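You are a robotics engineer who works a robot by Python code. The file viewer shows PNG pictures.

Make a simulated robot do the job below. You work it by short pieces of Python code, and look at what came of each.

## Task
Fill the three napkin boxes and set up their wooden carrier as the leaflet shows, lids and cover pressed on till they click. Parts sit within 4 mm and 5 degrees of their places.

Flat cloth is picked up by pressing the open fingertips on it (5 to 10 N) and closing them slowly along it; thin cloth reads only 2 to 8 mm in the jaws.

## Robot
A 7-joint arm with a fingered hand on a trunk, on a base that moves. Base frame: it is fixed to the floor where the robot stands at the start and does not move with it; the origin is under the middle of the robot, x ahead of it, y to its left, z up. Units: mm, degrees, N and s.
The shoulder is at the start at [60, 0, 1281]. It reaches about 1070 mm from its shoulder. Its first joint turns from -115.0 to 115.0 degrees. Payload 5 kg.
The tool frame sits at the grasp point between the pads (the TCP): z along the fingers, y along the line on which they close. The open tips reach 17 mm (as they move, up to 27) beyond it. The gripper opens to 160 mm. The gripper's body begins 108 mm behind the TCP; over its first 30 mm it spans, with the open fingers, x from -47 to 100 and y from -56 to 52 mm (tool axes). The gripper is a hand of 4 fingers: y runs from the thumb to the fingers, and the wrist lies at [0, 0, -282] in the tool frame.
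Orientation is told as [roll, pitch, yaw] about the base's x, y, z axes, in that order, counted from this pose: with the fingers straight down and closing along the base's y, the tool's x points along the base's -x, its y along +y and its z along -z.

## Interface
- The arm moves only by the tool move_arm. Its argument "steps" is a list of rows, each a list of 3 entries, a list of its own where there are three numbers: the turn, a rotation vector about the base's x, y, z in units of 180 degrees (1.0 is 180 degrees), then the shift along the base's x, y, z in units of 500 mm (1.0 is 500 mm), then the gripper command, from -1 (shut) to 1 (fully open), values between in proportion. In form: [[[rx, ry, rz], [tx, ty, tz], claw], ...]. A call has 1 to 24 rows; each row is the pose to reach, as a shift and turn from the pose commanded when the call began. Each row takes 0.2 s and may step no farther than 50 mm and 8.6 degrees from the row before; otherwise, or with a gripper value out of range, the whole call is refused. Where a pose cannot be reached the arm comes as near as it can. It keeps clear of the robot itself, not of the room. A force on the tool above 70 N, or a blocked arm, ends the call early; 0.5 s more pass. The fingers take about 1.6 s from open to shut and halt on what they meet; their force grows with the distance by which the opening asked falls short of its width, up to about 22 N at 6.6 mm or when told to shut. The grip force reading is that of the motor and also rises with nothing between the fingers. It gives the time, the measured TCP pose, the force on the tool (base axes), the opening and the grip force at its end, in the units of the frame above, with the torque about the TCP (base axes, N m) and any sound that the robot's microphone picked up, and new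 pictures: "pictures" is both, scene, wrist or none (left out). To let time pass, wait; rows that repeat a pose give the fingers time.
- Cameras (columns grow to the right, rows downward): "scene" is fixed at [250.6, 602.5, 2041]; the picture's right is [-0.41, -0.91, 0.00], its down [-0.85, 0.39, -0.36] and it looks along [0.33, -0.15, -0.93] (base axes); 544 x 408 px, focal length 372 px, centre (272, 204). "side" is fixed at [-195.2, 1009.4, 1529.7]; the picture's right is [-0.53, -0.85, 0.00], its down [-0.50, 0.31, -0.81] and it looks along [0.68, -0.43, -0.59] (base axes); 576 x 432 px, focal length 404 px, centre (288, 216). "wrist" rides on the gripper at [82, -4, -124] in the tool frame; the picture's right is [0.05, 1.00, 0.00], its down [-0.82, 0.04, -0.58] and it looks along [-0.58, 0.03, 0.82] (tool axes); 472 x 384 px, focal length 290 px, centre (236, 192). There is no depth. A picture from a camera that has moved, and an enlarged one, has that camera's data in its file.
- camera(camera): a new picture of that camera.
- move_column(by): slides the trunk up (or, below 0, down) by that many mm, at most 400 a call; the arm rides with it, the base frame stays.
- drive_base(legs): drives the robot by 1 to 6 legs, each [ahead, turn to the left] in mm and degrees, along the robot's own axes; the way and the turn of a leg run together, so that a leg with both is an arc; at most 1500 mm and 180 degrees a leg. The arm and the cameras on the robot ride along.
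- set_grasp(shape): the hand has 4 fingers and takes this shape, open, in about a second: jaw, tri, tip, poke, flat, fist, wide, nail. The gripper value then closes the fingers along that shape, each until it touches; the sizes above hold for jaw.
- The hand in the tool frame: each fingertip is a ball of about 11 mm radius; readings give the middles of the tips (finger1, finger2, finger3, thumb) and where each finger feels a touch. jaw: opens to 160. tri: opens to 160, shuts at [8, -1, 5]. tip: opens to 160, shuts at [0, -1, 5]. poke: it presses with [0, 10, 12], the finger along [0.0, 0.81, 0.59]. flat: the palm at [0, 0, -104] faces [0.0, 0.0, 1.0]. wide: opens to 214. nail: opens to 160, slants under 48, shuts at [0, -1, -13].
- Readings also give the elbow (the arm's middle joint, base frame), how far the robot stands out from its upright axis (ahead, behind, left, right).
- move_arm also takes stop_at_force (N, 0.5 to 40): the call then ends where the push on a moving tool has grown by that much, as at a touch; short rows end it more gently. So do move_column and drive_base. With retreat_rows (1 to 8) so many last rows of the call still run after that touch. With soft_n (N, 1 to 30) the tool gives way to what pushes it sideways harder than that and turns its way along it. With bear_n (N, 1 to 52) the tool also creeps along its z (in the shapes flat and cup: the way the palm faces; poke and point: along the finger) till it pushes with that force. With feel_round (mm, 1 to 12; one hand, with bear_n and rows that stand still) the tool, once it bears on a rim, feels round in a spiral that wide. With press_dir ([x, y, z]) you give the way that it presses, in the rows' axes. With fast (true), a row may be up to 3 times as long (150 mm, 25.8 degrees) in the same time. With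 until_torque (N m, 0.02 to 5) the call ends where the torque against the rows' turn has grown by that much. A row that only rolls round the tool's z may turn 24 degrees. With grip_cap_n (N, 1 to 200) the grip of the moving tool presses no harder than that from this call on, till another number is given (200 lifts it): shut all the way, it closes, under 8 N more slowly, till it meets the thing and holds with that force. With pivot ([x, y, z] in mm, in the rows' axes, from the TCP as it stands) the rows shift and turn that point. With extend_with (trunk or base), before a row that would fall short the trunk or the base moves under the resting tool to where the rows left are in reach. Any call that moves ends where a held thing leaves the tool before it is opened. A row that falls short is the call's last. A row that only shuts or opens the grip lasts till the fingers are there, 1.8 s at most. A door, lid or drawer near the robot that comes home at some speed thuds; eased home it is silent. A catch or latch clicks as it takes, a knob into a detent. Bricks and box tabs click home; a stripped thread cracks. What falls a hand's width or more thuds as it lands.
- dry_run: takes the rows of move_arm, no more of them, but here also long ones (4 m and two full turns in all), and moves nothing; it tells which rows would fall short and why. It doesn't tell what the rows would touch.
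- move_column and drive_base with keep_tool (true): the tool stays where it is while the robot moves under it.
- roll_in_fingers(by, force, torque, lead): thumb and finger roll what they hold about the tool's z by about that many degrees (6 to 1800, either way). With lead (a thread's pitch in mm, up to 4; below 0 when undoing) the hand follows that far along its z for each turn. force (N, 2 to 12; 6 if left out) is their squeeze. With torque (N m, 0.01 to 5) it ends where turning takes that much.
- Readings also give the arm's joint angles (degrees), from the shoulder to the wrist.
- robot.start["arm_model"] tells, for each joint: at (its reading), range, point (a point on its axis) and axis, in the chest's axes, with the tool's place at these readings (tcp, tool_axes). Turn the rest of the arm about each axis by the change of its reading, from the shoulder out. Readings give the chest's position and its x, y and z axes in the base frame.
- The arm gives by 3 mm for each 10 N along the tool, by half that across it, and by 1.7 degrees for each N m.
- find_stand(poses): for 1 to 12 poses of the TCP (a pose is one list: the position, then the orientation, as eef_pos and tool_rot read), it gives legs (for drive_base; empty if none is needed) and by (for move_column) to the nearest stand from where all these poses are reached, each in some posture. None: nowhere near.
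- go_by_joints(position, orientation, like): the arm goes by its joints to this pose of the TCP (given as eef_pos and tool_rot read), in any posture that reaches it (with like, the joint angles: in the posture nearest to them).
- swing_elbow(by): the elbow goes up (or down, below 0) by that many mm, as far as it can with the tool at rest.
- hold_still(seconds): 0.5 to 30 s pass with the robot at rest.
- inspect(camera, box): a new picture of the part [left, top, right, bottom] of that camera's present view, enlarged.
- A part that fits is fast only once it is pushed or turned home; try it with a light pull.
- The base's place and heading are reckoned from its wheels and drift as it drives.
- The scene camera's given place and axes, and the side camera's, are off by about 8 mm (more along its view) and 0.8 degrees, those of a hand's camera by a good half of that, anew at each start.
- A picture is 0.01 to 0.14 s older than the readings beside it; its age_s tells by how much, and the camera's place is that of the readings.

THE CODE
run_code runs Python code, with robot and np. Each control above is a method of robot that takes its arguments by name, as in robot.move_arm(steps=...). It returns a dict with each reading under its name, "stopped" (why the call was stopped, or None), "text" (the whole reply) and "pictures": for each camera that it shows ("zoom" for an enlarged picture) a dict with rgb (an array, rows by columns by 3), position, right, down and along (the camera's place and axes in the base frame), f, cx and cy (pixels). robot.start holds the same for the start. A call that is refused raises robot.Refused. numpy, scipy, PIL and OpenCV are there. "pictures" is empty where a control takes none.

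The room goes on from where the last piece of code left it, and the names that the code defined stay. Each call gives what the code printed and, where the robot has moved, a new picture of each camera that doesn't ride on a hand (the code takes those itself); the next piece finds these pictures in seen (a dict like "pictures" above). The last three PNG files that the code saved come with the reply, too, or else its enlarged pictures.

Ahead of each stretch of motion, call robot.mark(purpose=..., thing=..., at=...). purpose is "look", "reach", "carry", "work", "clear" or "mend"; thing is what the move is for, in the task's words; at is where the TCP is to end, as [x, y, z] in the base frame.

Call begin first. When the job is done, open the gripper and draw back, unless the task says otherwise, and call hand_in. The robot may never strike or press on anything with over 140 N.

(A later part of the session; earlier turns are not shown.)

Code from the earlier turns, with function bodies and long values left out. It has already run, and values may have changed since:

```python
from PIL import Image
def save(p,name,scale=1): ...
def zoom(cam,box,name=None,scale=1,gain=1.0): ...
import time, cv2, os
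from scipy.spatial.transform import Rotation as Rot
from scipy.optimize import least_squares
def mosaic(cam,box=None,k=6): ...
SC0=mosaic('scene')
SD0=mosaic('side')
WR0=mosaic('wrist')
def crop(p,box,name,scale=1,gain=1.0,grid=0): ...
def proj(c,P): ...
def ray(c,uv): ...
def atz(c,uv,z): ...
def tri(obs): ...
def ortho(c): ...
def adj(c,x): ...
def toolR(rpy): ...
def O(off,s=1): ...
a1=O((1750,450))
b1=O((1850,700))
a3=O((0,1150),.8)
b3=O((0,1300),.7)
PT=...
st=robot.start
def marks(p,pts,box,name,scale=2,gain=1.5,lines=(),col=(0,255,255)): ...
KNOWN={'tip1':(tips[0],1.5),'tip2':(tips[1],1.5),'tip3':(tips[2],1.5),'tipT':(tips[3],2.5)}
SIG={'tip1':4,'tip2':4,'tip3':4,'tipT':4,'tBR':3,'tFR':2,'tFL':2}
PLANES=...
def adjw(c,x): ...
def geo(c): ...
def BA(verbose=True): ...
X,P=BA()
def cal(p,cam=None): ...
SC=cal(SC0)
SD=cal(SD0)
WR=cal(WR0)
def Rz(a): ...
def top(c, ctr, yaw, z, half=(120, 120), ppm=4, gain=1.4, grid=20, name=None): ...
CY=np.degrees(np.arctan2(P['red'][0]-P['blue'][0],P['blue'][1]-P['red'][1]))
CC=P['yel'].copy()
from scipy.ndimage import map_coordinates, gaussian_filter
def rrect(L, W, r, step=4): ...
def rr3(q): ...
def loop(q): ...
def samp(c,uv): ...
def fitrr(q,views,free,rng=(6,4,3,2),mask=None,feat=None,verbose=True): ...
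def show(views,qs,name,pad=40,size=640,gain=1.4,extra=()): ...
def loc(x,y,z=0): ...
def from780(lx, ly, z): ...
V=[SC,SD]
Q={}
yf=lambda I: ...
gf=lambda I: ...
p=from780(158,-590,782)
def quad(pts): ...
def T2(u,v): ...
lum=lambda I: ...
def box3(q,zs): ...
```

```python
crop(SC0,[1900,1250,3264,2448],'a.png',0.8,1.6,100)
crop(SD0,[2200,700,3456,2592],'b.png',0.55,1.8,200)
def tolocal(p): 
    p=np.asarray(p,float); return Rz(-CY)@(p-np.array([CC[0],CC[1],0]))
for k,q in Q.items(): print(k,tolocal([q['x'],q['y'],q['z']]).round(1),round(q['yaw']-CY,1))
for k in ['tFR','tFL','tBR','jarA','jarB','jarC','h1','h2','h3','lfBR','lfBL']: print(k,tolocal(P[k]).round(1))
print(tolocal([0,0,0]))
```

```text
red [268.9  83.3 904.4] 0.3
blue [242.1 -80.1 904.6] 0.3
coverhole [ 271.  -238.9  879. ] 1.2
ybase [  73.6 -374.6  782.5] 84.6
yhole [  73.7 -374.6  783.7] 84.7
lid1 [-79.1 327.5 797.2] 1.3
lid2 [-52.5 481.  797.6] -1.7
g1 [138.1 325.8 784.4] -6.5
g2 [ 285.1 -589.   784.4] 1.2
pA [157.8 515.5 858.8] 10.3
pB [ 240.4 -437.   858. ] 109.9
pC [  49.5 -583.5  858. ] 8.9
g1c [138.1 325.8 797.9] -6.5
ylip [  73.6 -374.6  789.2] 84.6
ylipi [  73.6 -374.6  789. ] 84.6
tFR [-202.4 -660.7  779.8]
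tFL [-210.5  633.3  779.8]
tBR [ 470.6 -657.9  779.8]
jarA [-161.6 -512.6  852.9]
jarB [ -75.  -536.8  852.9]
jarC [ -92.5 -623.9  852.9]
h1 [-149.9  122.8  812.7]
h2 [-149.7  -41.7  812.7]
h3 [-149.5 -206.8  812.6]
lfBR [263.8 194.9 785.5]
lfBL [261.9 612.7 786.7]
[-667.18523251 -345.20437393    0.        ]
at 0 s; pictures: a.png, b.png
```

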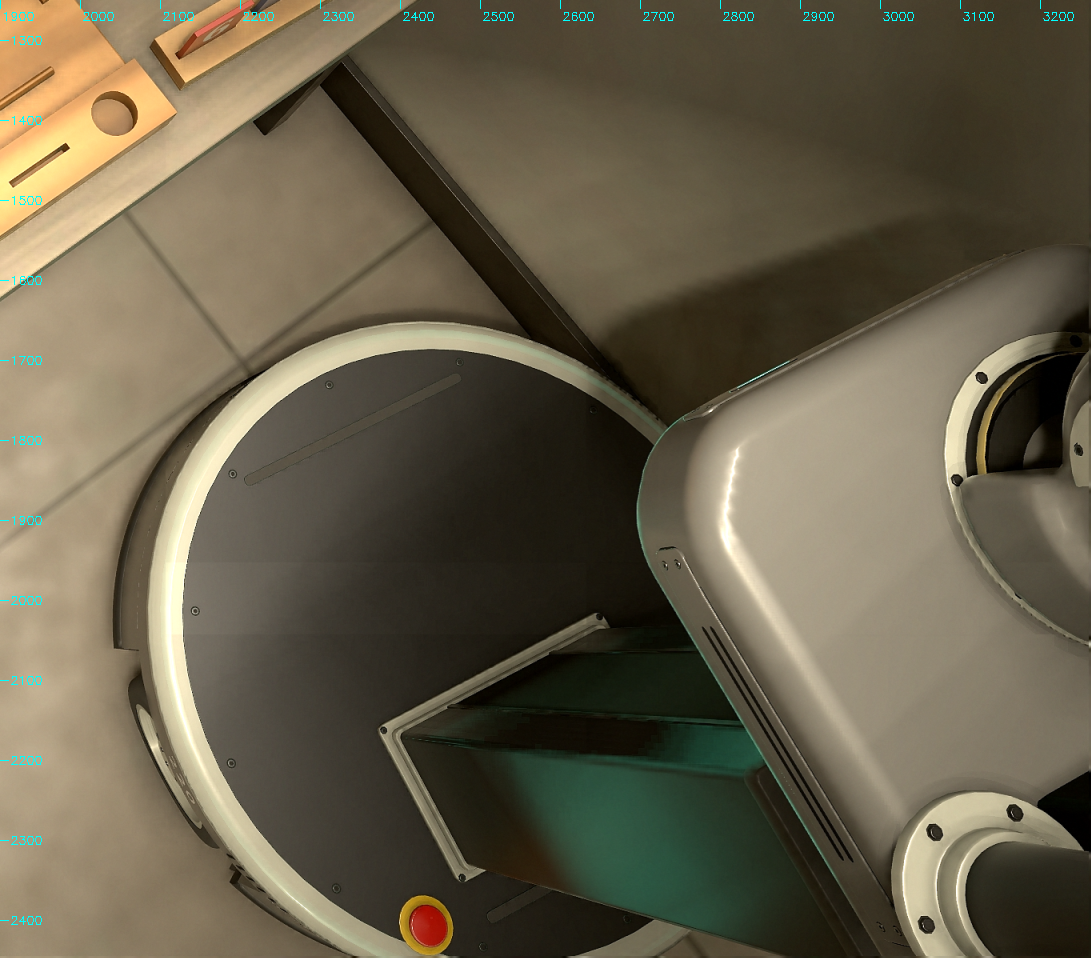

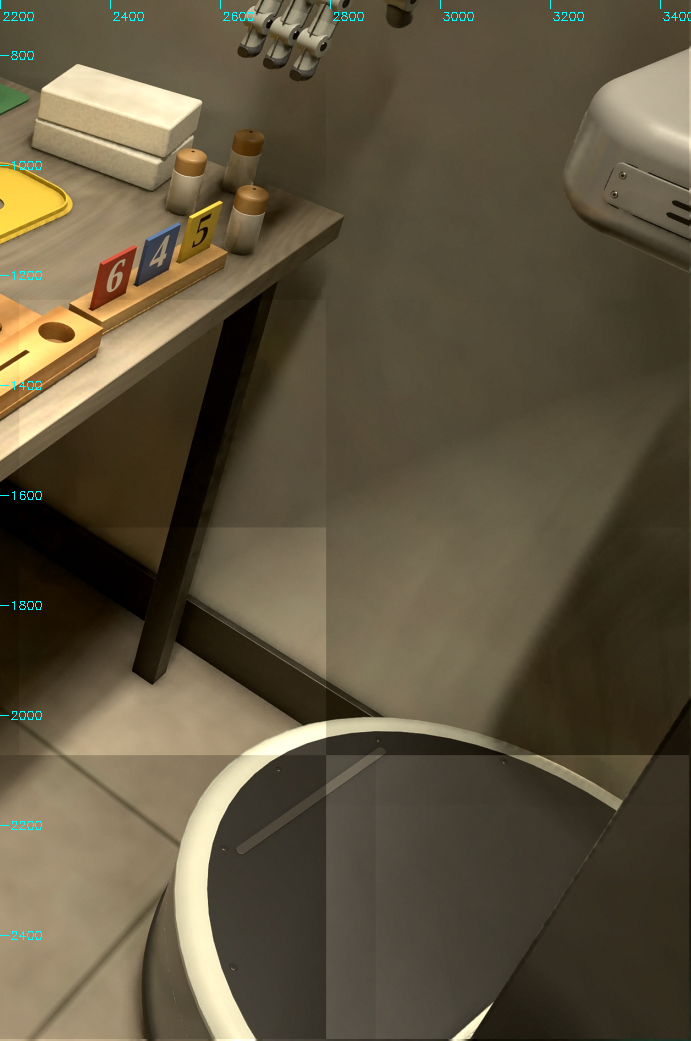

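```python
a5=O((1900,1250),.8); b5=O((2200,700),.55)
print('screw',tri([(SC,a5(329,385)),(SD,b5(278,770))]),tri([(SC,a5(459,363)),(SD,b5(378,741))]),tri([(SC,a5(232,474)),(SD,b5(223,850))]),tri([(SC,a5(195,611)),(SD,b5(233,968))]))
zb=tri([(SC,a5(232,474)),(SD,b5(223,850))])[0][2]
for n,uv in dict(colFL=(384,731),colFR=(599,617),colBL=(462,878),s1=(329,385),s2=(459,363),s3=(232,474),s4=(195,611),s5=(231,763),s6=(336,888),s7=(593,409)).items(): print(n,atz(SC,a5(*uv),zb).round(1))
print('chest',tri([(SC,a5(665,565)),(SD,b5(614,194))]),tri([(SC,a5(678,564)),(SD,b5(623,175))]))
print('leg',tolocal(atz(SD,b5(152,684),0)[0]),tolocal(atz(SD,b5(132,671),0)[0]),tolocal(atz(SC,a5(265,135),0)[0]))
print('skirting',tolocal(atz(SD,b5(200,655),0)[0]),tolocal(atz(SD,b5(300,722),0)[0]),tolocal(atz(SC,a5(430,218),0)[0]))
print('wall',tolocal(tri([(SC,a5(450,178)),(SD,b5(250,633))])[0]))
AM=robot.start['arm_model']
def fk(qj):
    # chest frame
    Rm=np.eye(3); t=np.zeros(3); pts=[]
    for i in range(7):
        ax=np.array(AM['axis'][i]); ax=ax/np.linalg.norm(ax); p=np.array(AM['point'][i])
        pts.append(Rm@p+t)
        Ri=Rot.from_rotvec(ax*np.radians(qj[i]-AM['at'][i])).as_matrix()
        t=t+Rm@(p-Ri@p); Rm=Rm@Ri
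    return Rm@np.array(AM['tcp'])+t, Rm@np.array(AM['tool_axes']).T, np.array(pts)
for e in [2,5,10,20,40,147]:
    p,Rm,pts=fk([0,90,0,e,0,0,0]); print(e,np.linalg.norm(pts[5]-pts[1]).round(1),p.round(0),Rm.round(2).tolist())
print(fk([0,0,0,0,0,0,0])[2].round(1))
```

```text
screw (array([257.95751311,  -0.90049007, 262.70032811]), [1.213279309832593, 1.590858603867384]) (array([ 222.80813177, -129.09354872,  262.86296148]), [1.1661598277349132, 1.5110427168478788]) (array([223.64123136, 127.64200088, 260.34754254]), [0.9936122605743104, 1.3515310955221438]) (array([129.30731898, 222.60883865, 264.14208495]), [1.0087919235588179, 1.4498828697694393])
colFL [[-35.8 113.9 260.3]]
colFR [[ -35.3 -123.   260.3]]
colBL [[-169.8  114.1  260.3]]
s1 [[257.3  -2.3 260.3]]
s2 [[ 222.1 -130.7  260.3]]
s3 [[223.1 127.2 260.3]]
s4 [[128.5 221.3 260.3]]
s5 [[ -0.4 255.9 260.3]]
s6 [[-129.4  221.4  260.3]]
s7 [[ 129.1 -226.5  260.3]]
chest (array([ 111.65489479,  185.08724358, 1129.44360403]), [1.26152321055701, 1.5394799564254267]) (array([ 111.41282071,  184.99393948, 1142.54079189]), [1.2141993018659616, 1.4763727262295798])
leg [-158.12230635 -609.39053731    0.        ] [-1.25144864e+02 -6.08074749e+02  2.27373675e-13] [-1.61706222e+02 -6.06572895e+02  2.27373675e-13]
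skirting [-174.98210448 -707.68701745    0.        ] [-3.34885172e+02 -7.06158304e+02  2.27373675e-13] [-3.48230233e+02 -7.01179120e+02 -2.27373675e-13]
wall [-293.6693017  -635.17892614  200.64240748]
2 781.3 [1123.   -0.  -23.] [[0.0, 0.03, 1.0], [1.0, -0.0, -0.0], [0.0, 1.0, -0.03]]
5 782.7 [1123.   -0.  -59.] [[0.0, 0.09, 1.0], [1.0, -0.0, -0.0], [0.0, 1.0, -0.09]]
10 783.9 [1118.   -0. -118.] [[0.0, 0.17, 0.98], [1.0, -0.0, -0.0], [0.0, 0.98, -0.17]]
20 781.9 [1095.   -0. -233.] [[0.0, 0.34, 0.94], [1.0, -0.0, -0.0], [0.0, 0.94, -0.34]]
40 760.0 [ 989.    0. -443.] [[0.0, 0.64, 0.77], [1.0, -0.0, -0.0], [0.0, 0.77, -0.64]]
147 297.4 [ -98.    0. -440.] [[0.0, 0.54, -0.84], [1.0, -0.0, 0.0], [-0.0, -0.84, -0.54]]
[[ 5.990e+01  0.000e+00 -9.990e+01]
 [ 5.990e+01  0.000e+00  1.000e-01]
 [ 5.990e+01 -0.000e+00  1.161e+02]
 [ 9.940e+01 -0.000e+00  3.870e+02]
 [ 5.980e+01  0.000e+00  5.128e+02]
 [ 5.990e+01  0.000e+00  7.801e+02]
 [ 5.980e+01  1.000e-01  8.501e+02]]
at 0 s; pictures: none, as the robot has not moved
```

```python
for uv in [(325,95),(430,218),(530,335)]: print('skirt',atz(SC,a5(*uv),0).round(0),tolocal(atz(SC,a5(*uv),0)[0]).round(0))
for uv in [(130,690),(165,790),(215,845)]: print('wheel',atz(SC,a5(*uv),110).round(0))
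for uv in [(113,645),(125,540),(200,410)]: print('bumper',atz(SC,a5(*uv),110).round(0))
print('chest front',atz(SC,a5(800,365),1150).round(0),atz(SC,a5(1000,258),1150).round(0))
def pose(lx,ly,z,yaw=0): return [*map(float,loc(lx,ly,z)),0.,0.,float(CY+yaw)]
poses=[pose(285,-589,800),pose(158,515,815,10),pose(0,-165,960),pose(0,0,810),pose(0,165,960),pose(74,-375,798,-95),pose(-79,327,800),pose(-52,481,800),pose(240,-437,815,-70),pose(50,-583,815,9),pose(0,-165,880)]
r=robot.find_stand(poses=poses); print(r['text'])
crop(SC0,[1950,1900,2400,2448],'a.png',1.5,2,100)
```

```text
skirt [[ 556. -262.    0.]] [-164. -698.    0.]
skirt [[ 375. -297.   -0.]] [-348. -701.   -0.]
skirt [[ 211. -328.    0.]] [-515. -704.    0.]
wheel [[ 80. 286. 110.]]
wheel [[-16. 299. 110.]]
wheel [[-79. 278. 110.]]
bumper [[124. 282. 110.]]
bumper [[209. 222. 110.]]
bumper [[292.  86. 110.]]
chest front [[ 166.   78. 1150.]] [[ 167.  -47. 1150.]]
legs: None
by: None
at 0 s; pictures: scene, side, a.png
```

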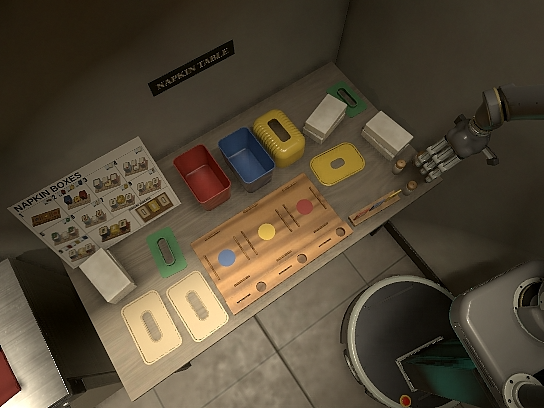

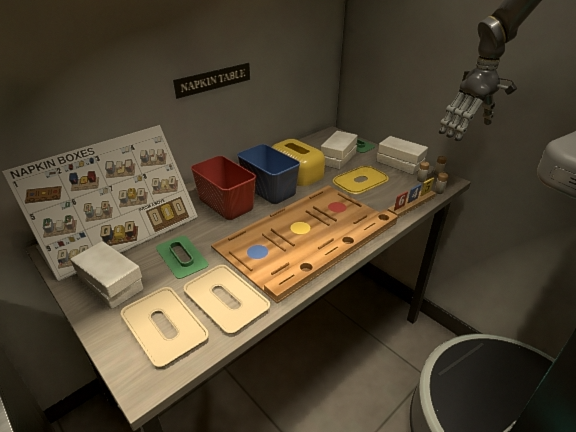

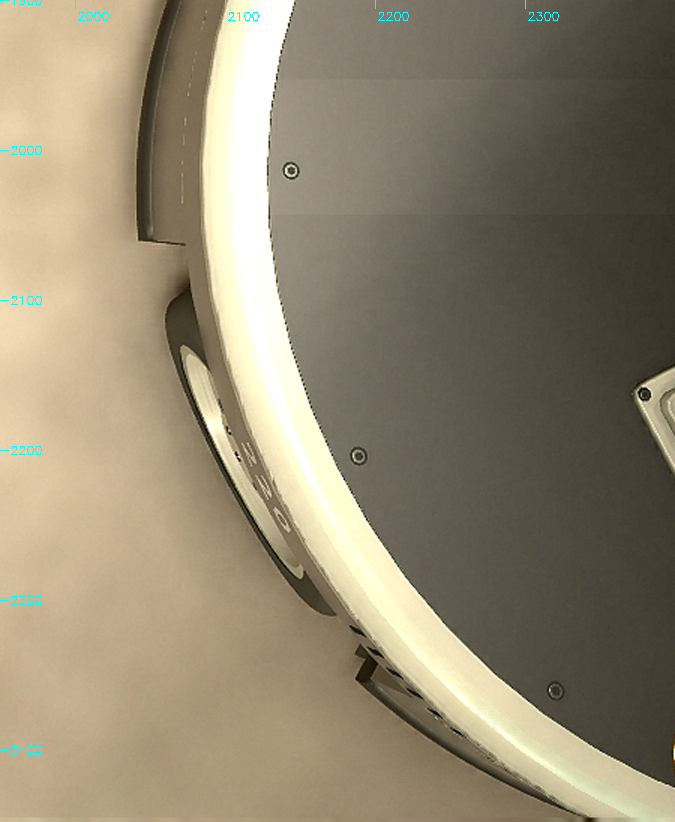

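```python
def endpose(legs,x=0,y=0,h=0):
    for a,t in legs:
        if abs(t)<1e-6: x+=a*np.cos(np.radians(h)); y+=a*np.sin(np.radians(h))
        else:
            Rr=a/np.radians(t); x+=Rr*(np.sin(np.radians(h+t))-np.sin(np.radians(h))); y-=Rr*(np.cos(np.radians(h+t))-np.cos(np.radians(h)))
        h+=t
    return x,y,h
def fs(ps):
    r=robot.find_stand(poses=ps)
    if r['legs'] is None: print(None); return
    x,y,h=endpose(r['legs']); sh=np.array([x,y,0])+Rz(h)@[60,0,0]
    print(r['legs'],r['by'],'centre',tolocal([x,y,0]).round(0),'head',round(h-CY),'shoulder',tolocal(sh).round(0))
fs(poses[1:]); fs(poses[:1]+poses[2:]); fs(poses[:2]); fs(poses[2:]); fs([poses[0]]); fs([poses[1]])
# reach limits from here, by dry runs
def dry(p,yaw=0):
    d=(np.array(p)-np.array(st['eef_pos']))/500
    r=robot.dry_run(steps=[[[0,0,yaw/180],list(map(float,d)),1]]); return r['text']
for p in [(800,0,800),(815,0,800),(830,0,800),(835,0,950),(380,0,960),(360,0,960),(340,0,960),(360,0,850),(320,0,850),(280,0,850)]: print(p,dry(p))
```

```text
[[0.0, 59.0], [437.3, 0.0], [0.0, -59.0]] -100.0 centre [-381.  -14.    0.] head -10 shoulder [-322.  -24.    0.]
[[0.0, 36.9], [375.0, 0.0], [0.0, -66.9]] -200.0 centre [-333. -174.    0.] head -40 shoulder [-287. -213.    0.]
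[[0.0, 45.0], [530.3, 0.0], [0.0, -45.0]] -200.0 centre [-234.  -39.    0.] head -10 shoulder [-175.  -50.    0.]
[[0.0, 53.1], [375.0, 0.0], [0.0, -53.1]] -100.0 centre [-394.  -88.    0.] head -10 shoulder [-335.  -98.    0.]
[[0.0, 21.8], [403.9, 0.0], [0.0, -21.8]] 0.0 centre [-272. -261.    0.] head -10 shoulder [-213. -271.    0.]
[[0.0, 66.8], [571.2, 0.0], [0.0, -66.8]] 0.0 centre [-356.  134.    0.] head -10 shoulder [-297.  124.    0.]
(800, 0, 800) every row is in reach
fingertips at the last pose, as now bent (base frame): [[770.0, 92.0, 793.0], [800.0, 92.0, 793.0], [830.0, 92.0, 793.0], [800.0, -90.0, 796.0]]
(815, 0, 800) every row is in reach
fingertips at the last pose, as now bent (base frame): [[785.0, 92.0, 793.0], [815.0, 92.0, 793.0], [845.0, 92.0, 793.0], [815.0, -90.0, 796.0]]
(830, 0, 800) would fall short: row 1 (row 1: the arm is stretched; short by 12.0 mm and 0.0 degrees; the last pose is in reach with the trunk moved by -50.0 mm; with extend_with the robot looks for a place from which the rows are in reach)
fingertips at the last pose, as now bent (base frame): [[800.0, 92.0, 793.0], [830.0, 92.0, 793.0], [860.0, 92.0, 793.0], [830.0, -90.0, 796.0]]
(835, 0, 950) every row is in reach
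fingertips at the last pose, as now bent (base frame): [[805.0, 92.0, 943.0], [835.0, 92.0, 943.0], [865.0, 92.0, 943.0], [835.0, -90.0, 946.0]]
(380, 0, 960) every row is in reach
fingertips at the last pose, as now bent (base frame): [[350.0, 92.0, 953.0], [380.0, 92.0, 953.0], [410.0, 92.0, 953.0], [380.0, -90.0, 956.0]]
(360, 0, 960) every row is in reach
fingertips at the last pose, as now bent (base frame): [[330.0, 92.0, 953.0], [360.0, 92.0, 953.0], [390.0, 92.0, 953.0], [360.0, -90.0, 956.0]]
(340, 0, 960) would fall short: row 1 (row 1: joint 4 at its end (1 is at the shoulder); short by 20.0 mm and 0.0 degrees; the last pose is in reach with the trunk moved by -150.0 mm; with extend_with the robot looks for a place from which the rows are in reach)
fingertips at the last pose, as now bent (base frame): [[310.0, 92.0, 953.0], [340.0, 92.0, 953.0], [370.0, 92.0, 953.0], [340.0, -90.0, 956.0]]
(360, 0, 850) every row is in reach
fingertips at the last pose, as now bent (base frame): [[330.0, 92.0, 843.0], [360.0, 92.0, 843.0], [390.0, 92.0, 843.0], [360.0, -90.0, 846.0]]
(320, 0, 850) every row is in reach
fingertips at the last pose, as now bent (base frame): [[290.0, 92.0, 843.0], [320.0, 92.0, 843.0], [350.0, 92.0, 843.0], [320.0, -90.0, 846.0]]
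(280, 0, 850) would fall short: row 1 (row 1: joint 4 at its end (1 is at the shoulder); short by 74.0 mm and 0.0 degrees; the last pose is in reach with the trunk moved by -400.0 mm; with extend_with the robot looks for a place from which the rows are in reach)
fingertips at the last pose, as now bent (base frame): [[250.0, 92.0, 843.0], [280.0, 92.0, 843.0], [310.0, 92.0, 843.0], [280.0, -90.0, 846.0]]
at 0 s; pictures: scene, side
```

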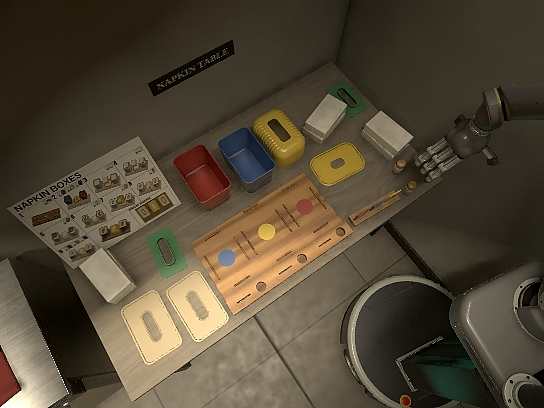

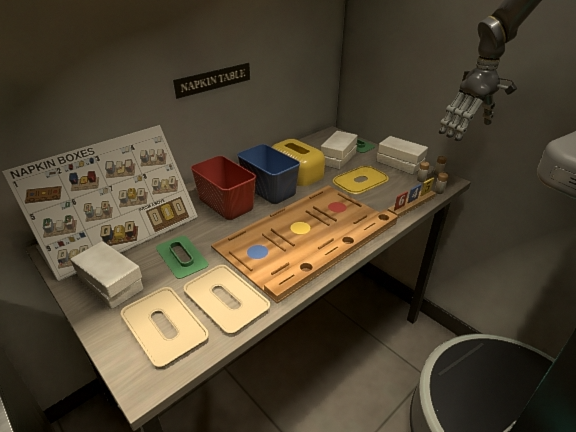

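```python
tg=loc(-365,-97)
def mklegs(v): return [[100,v[0]],[v[1],0],[100,CY-v[0]]]
s=least_squares(lambda v:np.array(endpose(mklegs(v))[:2])-tg[:2],[60,220])
legs=[[float(round(a,1)),float(round(t,1))] for a,t in mklegs(s.x)]
print(legs,endpose(legs),tg)
robot.mark(purpose='reach',thing='yellow base',at=[735,97,798])
r=robot.drive_base(legs=legs); print(r['text']); last=r
```

```text
[[100.0, 62.9], [212.5, 0.0], [100.0, -53.1]] (np.float64(255.58256629119091), np.float64(295.93787649420716), 9.799999999999997) [255.54781858 296.00107838   0.        ]
t: 6.8
eef_pos: [779.8, 243.8, 1017.4]
tool_rot: [0.1, 0.0, 9.0]
ft_force: [0.1, 0.5, -0.7]
moment: [-0.01, 0.0, 0.01]
grip_width: 160.0
gripper_force: 0.0
shape: jaw
fingertips: [[30.7, 91.2, 5.1], [-0.1, 89.7, 6.2], [-29.4, 90.3, 5.8], [-0.3, -92.2, 3.5]]
joint angles: [21.1, 28.5, 6.1, 117.5, -15.3, 39.7, -111.8]
elbow: [527.3, 255.6, 1602.4]
trunk travel left (down, up): [-890.0, 100.0]
robot x, y, heading: [255.1, 287.7, 9.1]
stands out: [573.0, 302.0, 345.0, 345.0]
chest position: [253.5, 288.8, 1281.9]
chest axes: [[0.9873, 0.1589, -0.0002], [-0.1589, 0.9873, -0.0002], [0.0002, 0.0002, 1.0]]
at 7 s; pictures: scene, side
```

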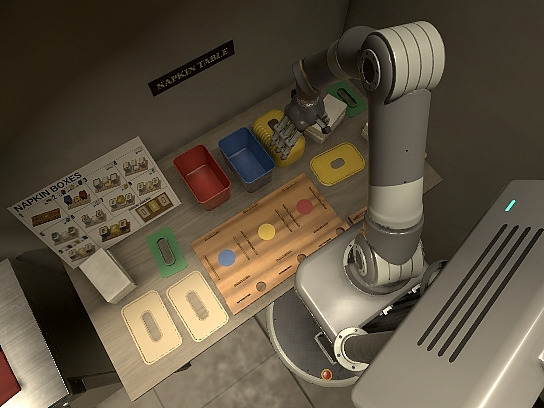

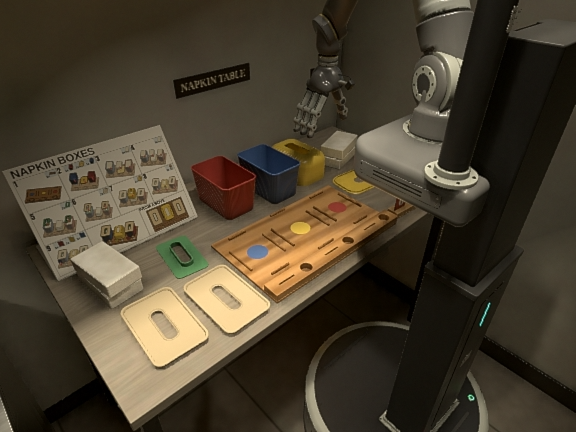

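```python
SC1=mosaic('scene',[255,70,345,170]); SD1=mosaic('side',[280,40,370,145]); WR1=mosaic('wrist')
st1=last
def hand_pts(s,names):
    R_0=toolR(st['tool_rot']); Rs=toolR(s['tool_rot'])
    return np.array([Rs@(R_0.T@(P[k]-np.array(st['eef_pos'])))+s['eef_pos'] for k in names])
hn=['k1','k2','k3','k1p','n1','n2','n3','tk1','tk2']
hp=hand_pts(st1,hn)
marks(cal(SC1),hp,[1580,640,1900,1000],'a.png',3,1.6)
marks(cal(SD1),hp,[1720,520,2140,860],'b.png',3,1.8)
crop(WR1,[0,0,2832,2304],'c.png',0.5,1.3)
print(proj(cal(SC1),hp).round(1),proj(cal(SD1),hp).round(1))
```

```text
[[1729.1  931.8]
 [1696.4  888.6]
 [1663.6  845.3]
 [1758.3  881.4]
 [1692.5  956.8]
 [1659.7  914.2]
 [1627.7  872. ]
 [1964.7  736.5]
 [1951.   715.7]] [[1890.4  766.9]
 [1849.2  750.2]
 [1808.8  732.3]
 [1916.3  687.1]
 [1853.1  822.2]
 [1812.1  803.2]
 [1772.5  784.6]
 [2077.   670.1]
 [2065.2  612. ]]
at 7 s; pictures: a.png, b.png, c.png
```

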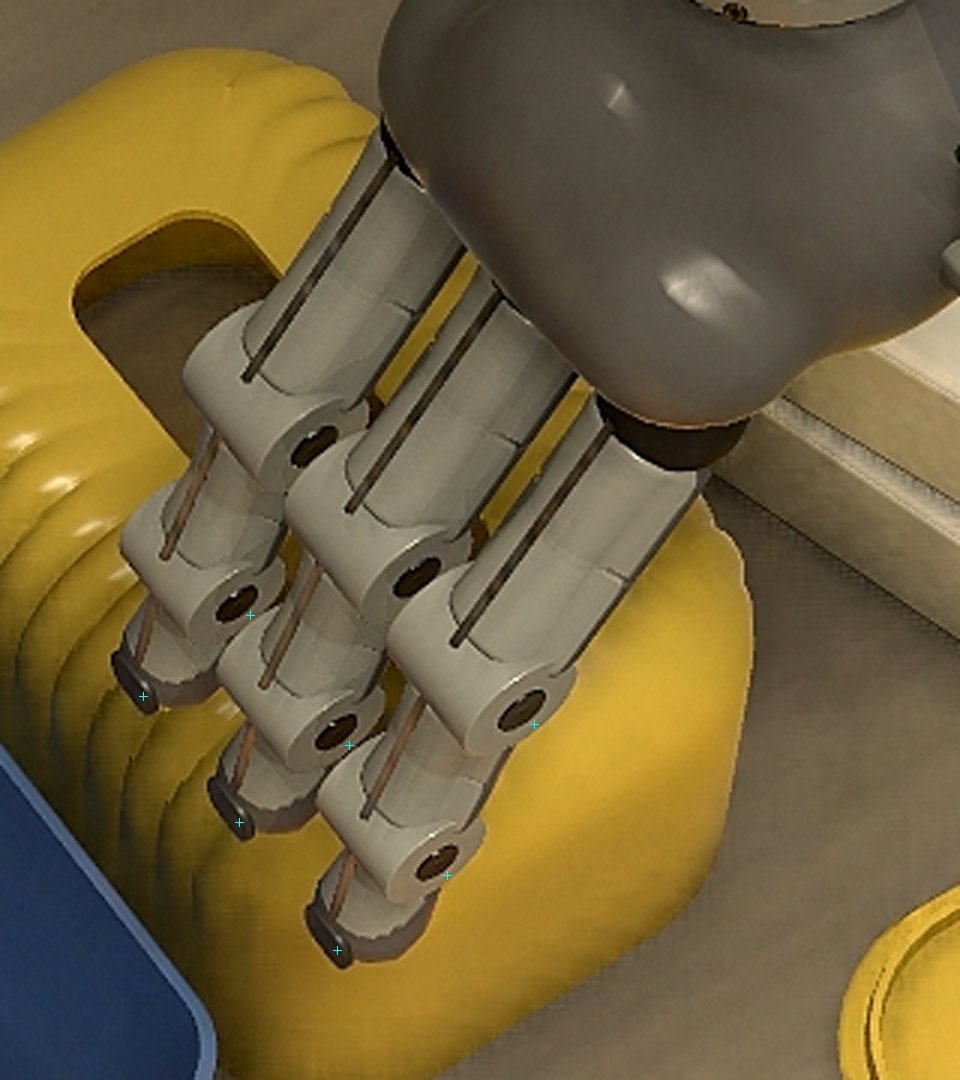

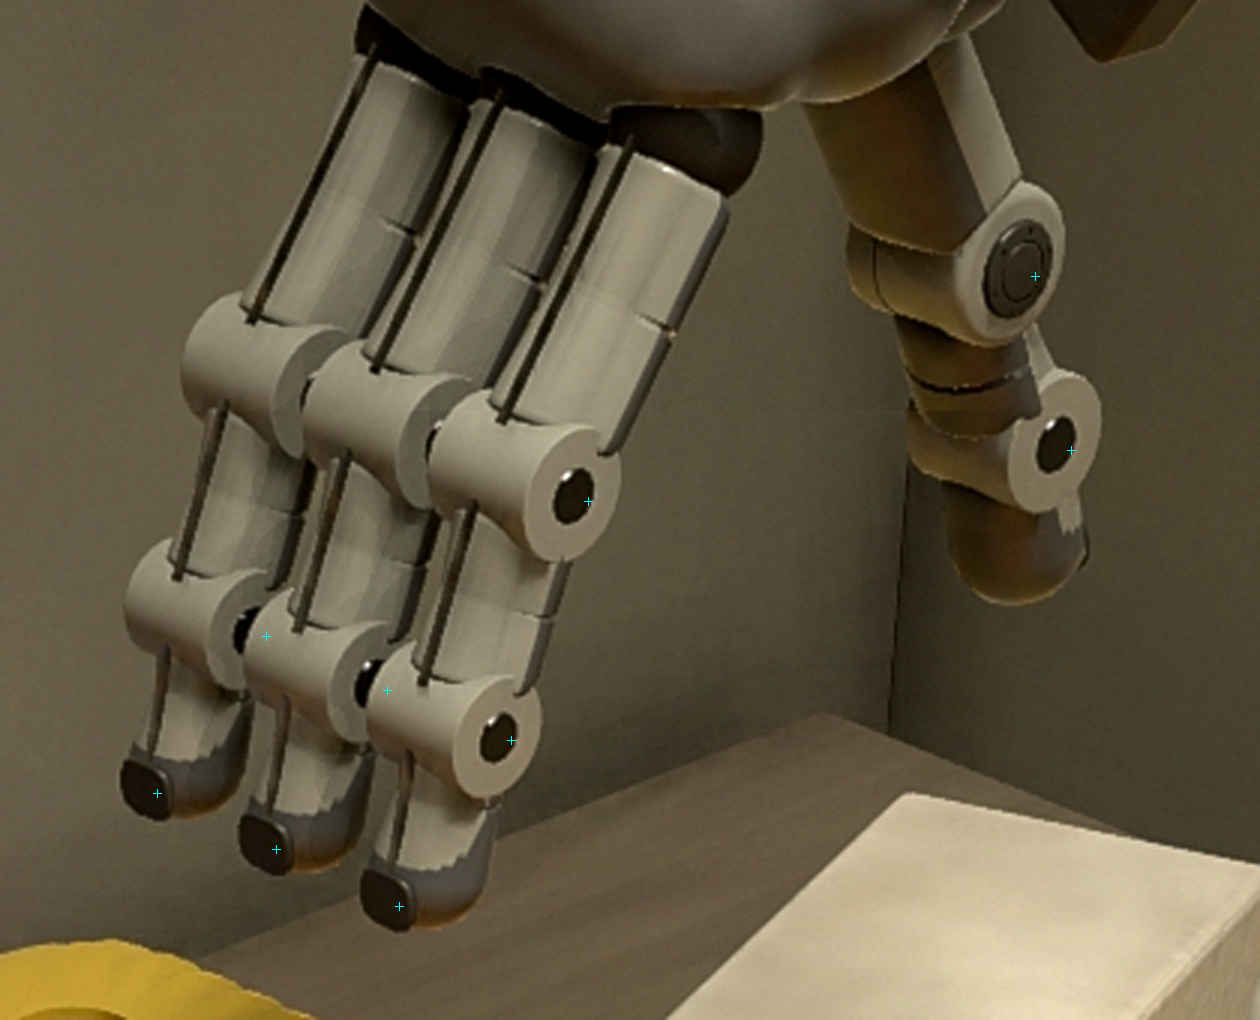

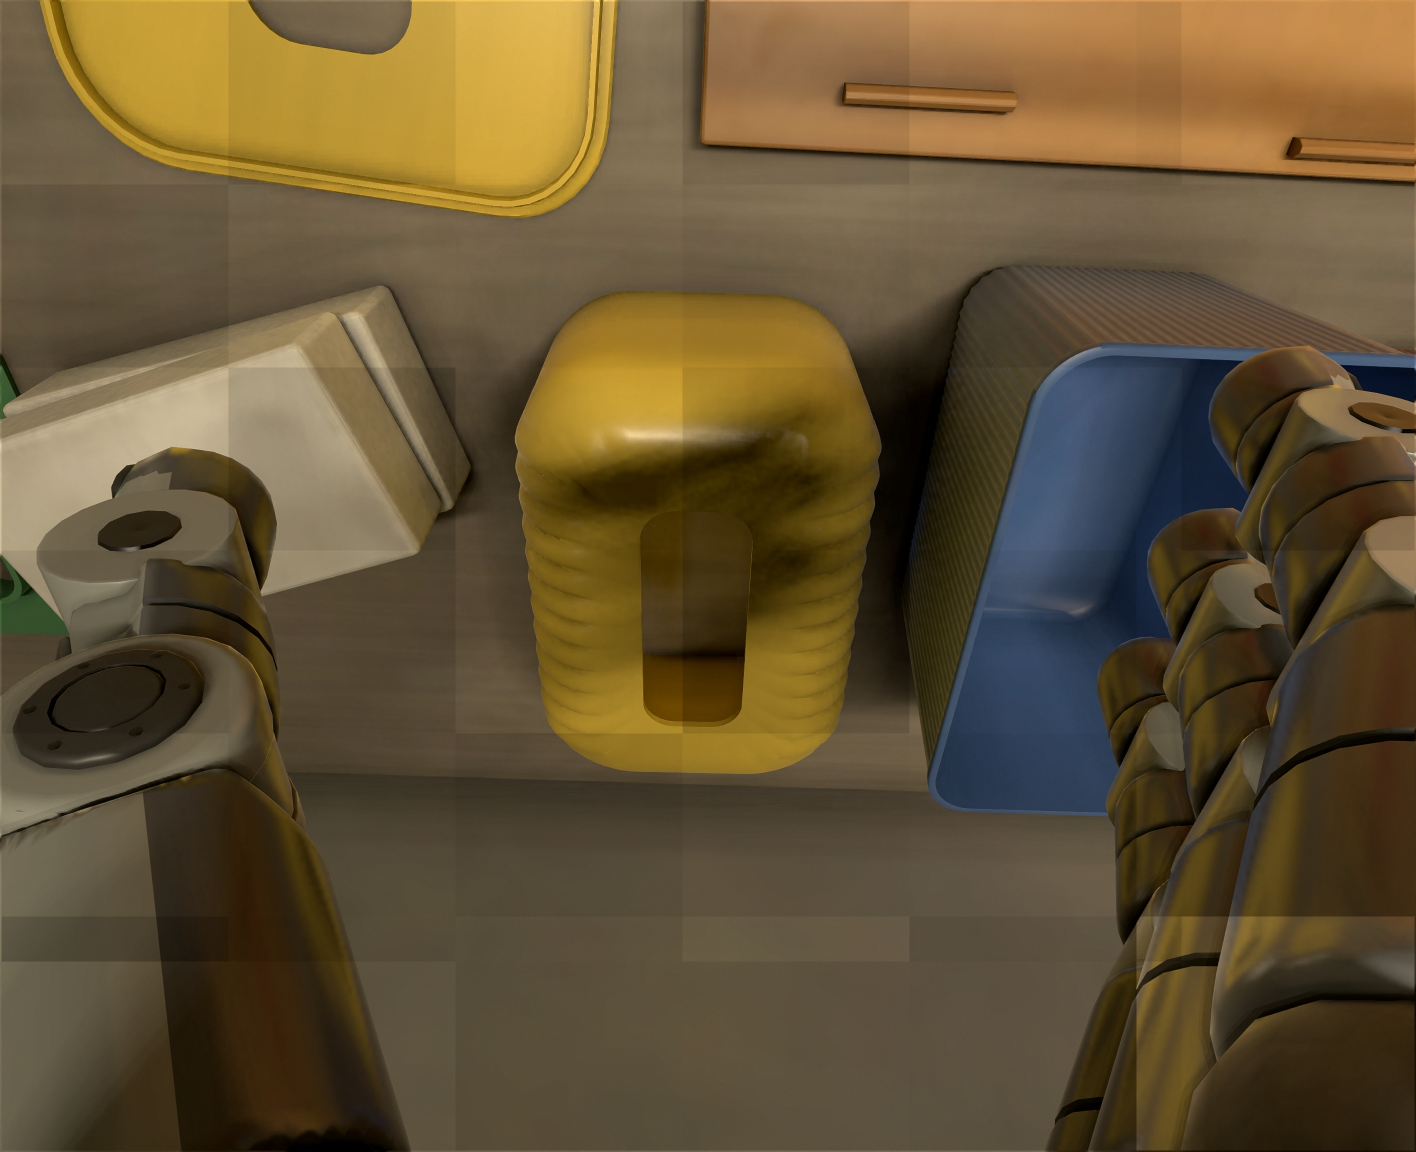

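```python
def edges(q,c,R_,feat=None,mask=None):
    Pp,N,o=rr3(q); T=np.cross([0,0,1],N)
    uv=proj(c,Pp); t=proj(c,Pp+T*.5)-uv; t/=np.linalg.norm(t,axis=1,keepdims=True)
    n=np.c_[t[:,1],-t[:,0]]; n*=np.sign(((proj(c,Pp+N*.5)-uv)*n).sum(1))[:,None]
    ppm=c['f']/np.median((Pp-c['position'])@c['along'])
    Rp=R_*ppm; s=np.arange(-Rp-2,Rp+2.01,0.5)
    I=np.mean([samp(c,uv[:,None]+n[:,None]*s[None,:,None]+t[:,None]*k) for k in(-2,-1,0,1,2)],0)
    I=gaussian_filter(I,(0,1.5,0))
    g=np.linalg.norm(np.gradient(I,axis=1),axis=2) if feat is None else -np.gradient(feat(I),axis=1)
    g=g*np.exp(-0.5*(s/(1.2*Rp))**2)
    j=g[:,3:-3].argmax(1)+3; ii=np.arange(len(j))
    e=uv+n*s[j][:,None]; H_,W_=c['rgb'].shape[:2]
    ins=(uv[:,0]>15)&(uv[:,1]>15)&(uv[:,0]<W_-15)&(uv[:,1]<H_-15)
    ok=ins&(g[ii,j]>0.2*np.percentile(g[ii,j][ins],70)) if ins.any() else ins
    if mask is not None: ok&=mask(o,uv)
    return e,n,ok,ppm
# ---- general adjustment ----
SHOT={'s0':dict(stand=0,pos=np.array(st['eef_pos']),R=toolR(st['tool_rot']),w=geo(WR0)),
      's1':dict(stand=1,pos=np.array(st1['eef_pos']),R=toolR(st1['tool_rot']),w=geo(WR1))}
STAND={0:np.zeros(3),1:np.zeros(3)}; SCTR={0:np.zeros(3),1:np.array([255.,288,0])}
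HN=['k1','k2','k3','k1p','tk1','tk2','n1','n2','n3','tip1','tip2','tip3','tipT']
HP={k:SHOT['s0']['R'].T@(P[k]-SHOT['s0']['pos']) for k in HN}
HKNOWN={k:(SHOT['s0']['R'].T@(v[0]-SHOT['s0']['pos']),v[1]) for k,v in KNOWN.items()}
WP={k:v.copy() for k,v in P.items() if k not in HN}
OBS=[]   # (name, shot or None, cam, uv)
for k,v in PT.items():
    for n,uv in v.items(): OBS.append((k,'s0','w' if n=='w0' else n,uv))
a6=O((1580,640),3); b6=O((1720,520),3); c6=O((0,0),.5)
for k,u,v in [('k1',(437,861),(498,738)),('k2',(336,732),None),('k3',(237,602),None),('k1p',(522,709),(573,496)),('n1',None,(388,900)),('n2',None,(265,844)),('n3',None,(147,788)),('tk1',None,(1057,445)),('tk2',None,(1020,268))]:
    if u: OBS.append((k,'s1','sc',a6(*u)))
    if v: OBS.append((k,'s1','sd',b6(*v)))
OBS.append(('cBR','s1','w',c6(702,144)))
SHP={}; EOBS=[]
GS,GD=geo(SC0),geo(SD0)
def standT(sid,v):
    Rm=Rz(v[2]); return Rm, SCTR[sid]-Rm@SCTR[sid]+np.array([v[0],v[1],0])
def toworld(c,Rm,t):
    d=dict(c); d['position']=Rm@c['position']+t
    for k in('right','down','along'): d[k]=Rm@c[k]
    return d
def BA2(verbose=1):
    global X
    sl={}; x0=[]
    def add(k,v): sl[k]=slice(len(x0),len(x0)+len(v)); x0.extend(v)
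    add('X',X[:18])
    for s in STAND:
        if s: add(('st',s),STAND[s])
    for s in SHOT: add(('sh',s),SHOT[s].get('d',np.zeros(6)))
    for k in WP: add(('p',k),WP[k])
    for k in HP: add(('h',k),HP[k])
    for k,(q,fr) in SHP.items(): add(('q',k),[q[f] for f in fr])
    def mk(x):
        Xx=x[sl['X']]; C={'sc':adj(GS,Xx[:6]),'sd':adj(GD,Xx[6:12])}; TP={}
        for s,h in SHOT.items():
            Rm,t=standT(h['stand'],x[sl[('st',h['stand'])]] if h['stand'] else np.zeros(3))
            d=x[sl[('sh',s)]]; Rd=Rot.from_rotvec(np.radians(d[3:])).as_matrix()
            R2=Rm@Rd; t2=Rm@(h['pos']+d[:3]-Rd@h['pos'])+t
            TP[s]=(R2@h['R'],R2@h['pos']+t2)
            if h.get('w') is not None: C[s]=toworld(adjw(h['w'],Xx[12:18]),R2,t2)
        return C,TP
    def res(x,rep=None):
        C,TP=mk(x); Xx=x[sl['X']]
        r=[Xx/np.array([8]*3+[.8]*3+[8]*3+[.8]*3+[4.5]*3+[.45]*3)]
        for s in STAND:
            if s: r.append(x[sl[('st',s)]]/[10,10,1])
        for s in SHOT: r.append(x[sl[('sh',s)]]/np.array([.4]*3+[.08]*3))
        for k,s,cn,uv in OBS:
            Pk=TP[s][0]@x[sl[('h',k)]]+TP[s][1] if k in HP else x[sl[('p',k)]]
            c=C[s] if cn=='w' else C[cn]
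            e=proj(c,Pk)[0]-uv
            r.append(e/(SIG.get(k,1.0)*(1 if cn!='w' else (3 if k.startswith('tip') else 2))))
            if rep is not None and np.linalg.norm(e)>2: rep.append((k,s,cn,e.round(1).tolist()))
        for k,(p,sg) in HKNOWN.items(): r.append((x[sl[('h',k)]]-p)/sg)
        for g in PLANES:
            z=np.array([x[sl[('p',k)]][2] for k in g]); r.append((z-z.mean())/.3)
        PP={}
        for k,(q,fr) in SHP.items():
            key=tuple(x[sl[('q',k)]])
            if cache.get(k,(None,))[0]!=key:
                qq=dict(q); qq.update(zip(fr,key)); cache[k]=(key,rr3(qq)[0])
            PP[k]=cache[k][1]
        for k,cn,e,n,ok,ppm in EOBS:
            d=(((proj(C[cn],PP[k])-e)*n).sum(1)/ppm)[ok]
            r.append(d/1.0)
            if rep is not None: rep.append((k,cn,int(ok.sum()),round(float(np.median(abs(d))),2)))
        return np.concatenate(r)
    cache={}
    s_=least_squares(res,np.array(x0,float),loss='soft_l1',f_scale=1.0,x_scale='jac',max_nfev=25); x=s_.x
    X=x[sl['X']].copy()
    for s in STAND:
        if s: STAND[s]=x[sl[('st',s)]].copy()
    for s in SHOT: SHOT[s]['d']=x[sl[('sh',s)]].copy()
    for k in WP: WP[k]=x[sl[('p',k)]].copy()
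    for k in HP: HP[k]=x[sl[('h',k)]].copy()
    for k,(q,fr) in SHP.items(): q.update(zip(fr,x[sl[('q',k)]]))
    sd=np.sqrt(np.diag(np.linalg.inv(s_.jac.T@s_.jac)))
    if verbose:
        rep=[]; res(x,rep); print('cost',round(s_.cost,1)); print(X.reshape(3,6).round(2).tolist()); print('sd',sd[:18].round(2).tolist())
        for s in STAND:
            if s: print('stand',s,STAND[s].round(2),sd[sl[('st',s)]].round(2))
        for s in SHOT: print(s,SHOT[s]['d'].round(2))
        print(rep); print({k:WP[k].round(1).tolist() for k in ['blue','yel','red','tFR']})
CUR=1
def cal(p,cam=None,stand=None):
    cam=cam or p.get('cam')
    if cam=='scene': d=adj(p,X[:6])
    elif cam=='side': d=adj(p,X[6:12])
    else:
        s=CUR if stand is None else stand
        d=toworld(adjw(p,X[12:18]),*standT(s,STAND[s]))
    d['cam']=cam
    return d
bf=lambda I:I[...,2]-0.5*I[...,0]
FEAT={'blue':bf,'red':lambda I:I[...,0]-I[...,1],'coverhole':lambda I:-I[...,0],'yhole':lambda I:-yf(I),'ylipi':lambda I:-lum(I),'g1':gf,'ybase':yf}
ALL=['x','y','z','yaw','L','W','r']
for k in ['blue','ylipi','yhole']:
    SHP[k]=(Q[k],ALL)
    for cn,c in (('sc',SC),('sd',SD)): EOBS.append((k,cn)+edges(Q[k],c,2,FEAT[k]))
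t0=time.time(); BA2(); print(time.time()-t0)
W1=cal(WR1)
marks(W1,[],[0,0,2832,2304],'a.png',0.5,1.3,[loop(Q[k]) for k in ['blue','ylipi','yhole','ybase','coverhole','pB']]);
```

```text
Traceback (most recent call last):
  File "code23", line 120, in <module>
    t0=time.time(); BA2(); print(time.time()-t0)
                    ~~~^^
  File "code23", line 97, in BA2
    sd=np.sqrt(np.diag(np.linalg.inv(s_.jac.T@s_.jac)))
                       ~~~~~~~~~~~~~^^^^^^^^^^^^^^^^^
numpy.linalg.LinAlgError: Singular matrix
at 7 s; pictures: none, as the robot has not moved
```

```python
Q['yhole']['r']=17.5; SHP['yhole']=(Q['yhole'],ALL[:-1])
t0=time.time(); BA2(); print(time.time()-t0)
W1=cal(WR1)
marks(W1,[],[0,0,2832,2304],'a.png',0.5,1.3,[loop(Q[k]) for k in ['blue','ylipi','yhole','ybase','coverhole','pB']]);
```

```text
cost 27.3
[[0.98, -5.21, 4.82, -0.17, 0.12, -0.25], [-0.04, -3.48, -0.78, -0.53, -0.42, -0.49], [-2.18, -0.75, -2.83, 0.25, -0.18, -0.24]]
sd [3.78, 3.93, 4.95, 0.1, 0.13, 0.25, 5.53, 6.02, 3.06, 0.07, 0.09, 0.25, 1.57, 1.11, 1.48, 0.18, 0.31, 0.24]
stand 1 [ 2.73  1.39 -0.08] [2.23 3.42 0.31]
s0 [-0.01  0.02 -0.06 -0.02 -0.1   0.  ]
s1 [ 0.    0.    0.05 -0.    0.13 -0.  ]
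[('tBR', 's0', 'sd', [-0.6, 2.1]), ('tBR', 's0', 'w', [-2.0, 0.7]), ('cBR', 's0', 'sc', [0.5, -3.7]), ('cBR', 's0', 'sd', [-1.3, -2.3]), ('tip1', 's0', 'sc', [1.4, -2.1]), ('tip1', 's0', 'sd', [-2.1, -1.3]), ('tip1', 's0', 'w', [0.4, -6.6]), ('tip2', 's0', 'sc', [2.4, -2.1]), ('tip2', 's0', 'w', [1.9, -3.8]), ('tip3', 's0', 'sc', [1.5, -1.9]), ('tip3', 's0', 'sd', [-3.1, 0.3]), ('tip3', 's0', 'w', [0.6, -3.0]), ('tipT', 's0', 'w', [-1.9, -2.8]), ('cBR', 's1', 'w', [0.8, -2.3]), ('blue', 'sc', 104, 0.02), ('blue', 'sd', 104, 0.07), ('ylipi', 'sc', 99, 0.1), ('ylipi', 'sd', 60, 0.07), ('yhole', 'sc', 104, 0.2), ('yhole', 'sd', 104, 0.17)]
{'blue': [571.1, 615.6, 791.8], 'yel': [599.3, 453.2, 791.8], 'red': [627.2, 290.6, 791.8], 'tFR': [511.8, -231.7, 779.5]}
3.8306081295013428
at 7 s; pictures: a.png
```

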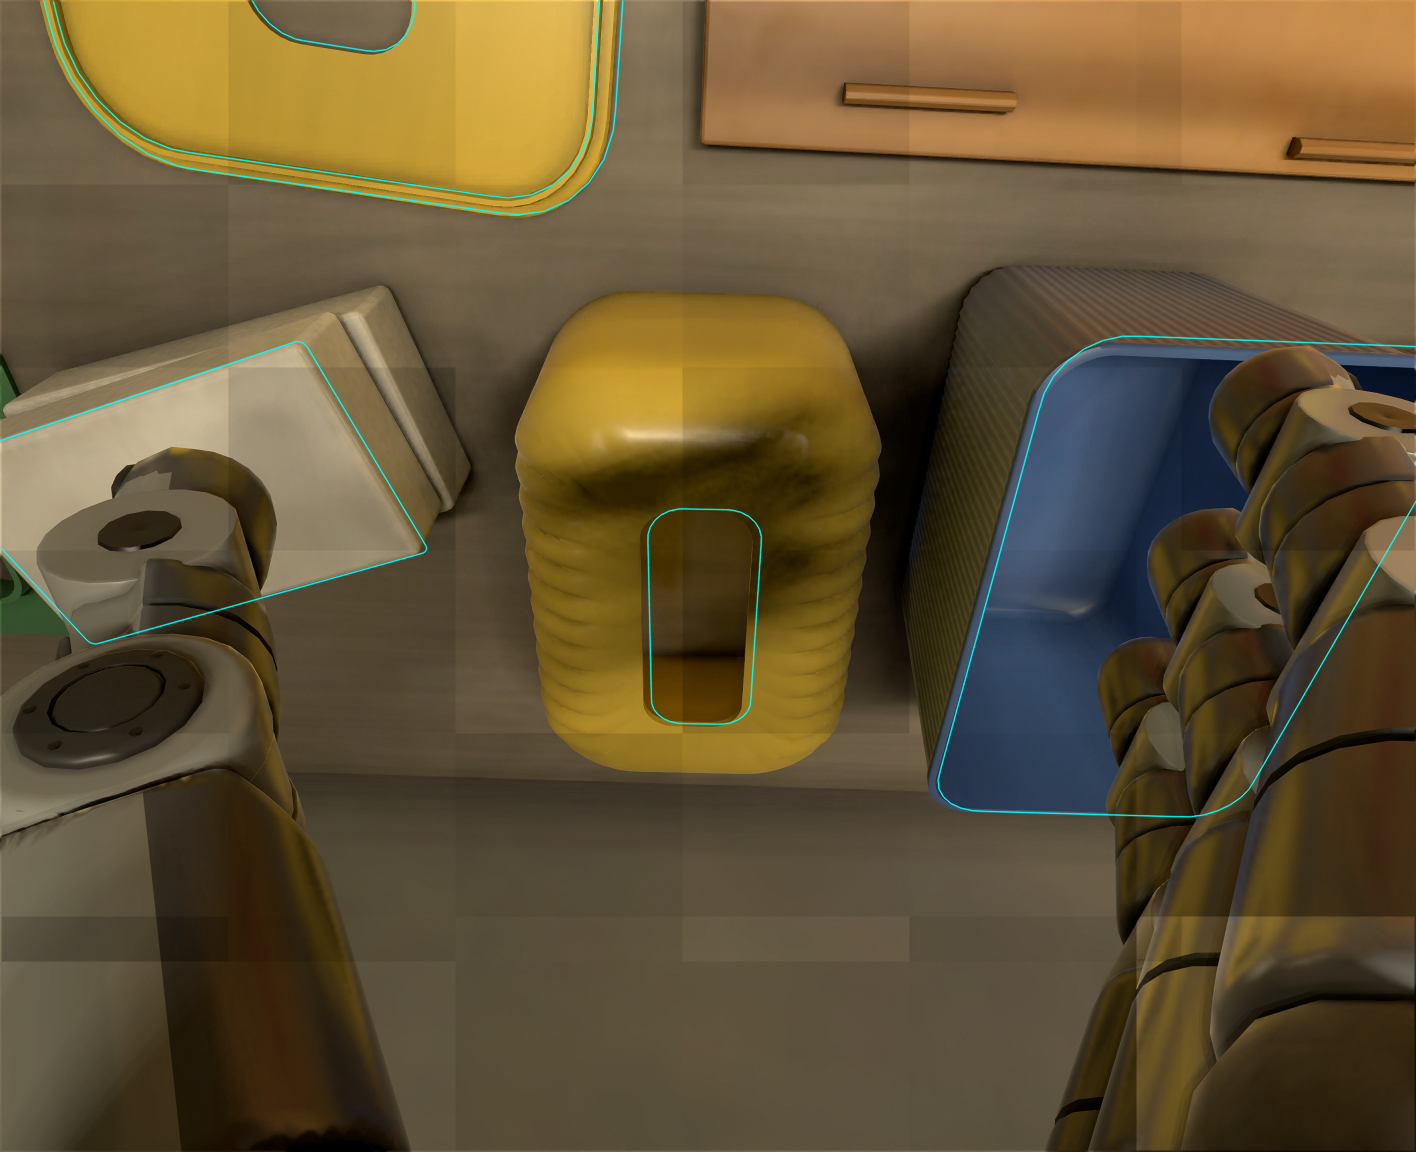

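```python
OBS=[o for o in OBS if not(o[0]=='cBR' and o[1]=='s1')]
def nofing(o,uv): return ~((uv[:,0]>2180)&(uv[:,1]>650))
for it,R_ in enumerate([5,2]):
    EOBS=[e for e in EOBS if e[1]!='s1']; W1=cal(WR1)
    EOBS.append(('blue','s1')+edges(Q['blue'],W1,R_,bf,nofing))
    EOBS.append(('ylipi','s1')+edges(Q['ylipi'],W1,2,FEAT['ylipi'],lambda o,uv:uv[:,1]>250))
    EOBS.append(('yhole','s1')+edges(Q['yhole'],W1,R_,FEAT['yhole']))
    BA2(it)
W1=cal(WR1)
marks(W1,[WP['cBR']],[0,0,2832,2304],'a.png',0.5,1.3,[loop(Q[k]) for k in ['blue','ylipi','yhole','ybase','coverhole','pB']]);
print({k:np.round(v,1).tolist() for k,v in HP.items()})
```

```text
cost 32.1
[[1.28, -5.21, 4.49, -0.17, 0.12, -0.27], [0.6, -3.23, -0.54, -0.53, -0.37, -0.5], [-3.12, -0.76, -3.42, 0.25, 0.02, -0.18]]
sd [3.76, 3.91, 4.86, 0.1, 0.13, 0.25, 5.48, 5.89, 2.99, 0.07, 0.09, 0.25, 1.44, 1.12, 1.36, 0.19, 0.26, 0.24]
stand 1 [ 2.01 -0.76  0.26] [2.21 2.66 0.2 ]
s0 [-0.01  0.02 -0.2  -0.07 -0.1   0.  ]
s1 [ 0.   -0.    0.19  0.05  0.25  0.  ]
[('tBR', 's0', 'sd', [-1.2, 1.7]), ('tBR', 's0', 'w', [-2.8, -0.9]), ('tip1', 's0', 'sc', [1.4, -1.9]), ('tip1', 's0', 'sd', [-1.9, -1.6]), ('tip1', 's0', 'w', [-0.2, -6.2]), ('tip2', 's0', 'sc', [2.2, -2.0]), ('tip2', 's0', 'w', [1.4, -4.3]), ('tip3', 's0', 'sc', [1.4, -1.9]), ('tip3', 's0', 'sd', [-3.0, -0.2]), ('tip3', 's0', 'w', [0.2, -4.2]), ('tipT', 's0', 'w', [-0.2, -2.7]), ('k1', 's1', 'sc', [-1.2, 2.5]), ('k1', 's1', 'sd', [0.2, -2.1]), ('blue', 'sc', 104, 0.09), ('blue', 'sd', 104, 0.1), ('ylipi', 'sc', 99, 0.1), ('ylipi', 'sd', 60, 0.09), ('yhole', 'sc', 104, 0.19), ('yhole', 'sd', 104, 0.17), ('blue', 's1', 44, 0.14), ('ylipi', 's1', 31, 0.08), ('yhole', 's1', 34, 0.07)]
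{'blue': [571.4, 615.6, 791.3], 'yel': [599.5, 453.1, 791.3], 'red': [627.4, 290.5, 791.3], 'tFR': [511.7, -231.8, 778.9]}
{'k1': [41.3, 85.5, -19.5], 'k2': [10.2, 84.1, -17.9], 'k3': [-20.3, 83.8, -17.9], 'k1p': [41.4, 69.8, -57.0], 'tk1': [13.8, -85.1, -18.7], 'tk2': [16.6, -67.6, -56.3], 'n1': [30.3, 99.3, 10.4], 'n2': [0.0, 99.5, 10.2], 'n3': [-30.2, 99.6, 9.9], 'tip1': [30.1, 90.3, 6.6], 'tip2': [-0.0, 90.1, 6.4], 'tip3': [-30.7, 90.2, 7.0], 'tipT': [-0.5, -92.3, 3.6]}
at 7 s; pictures: a.png
```

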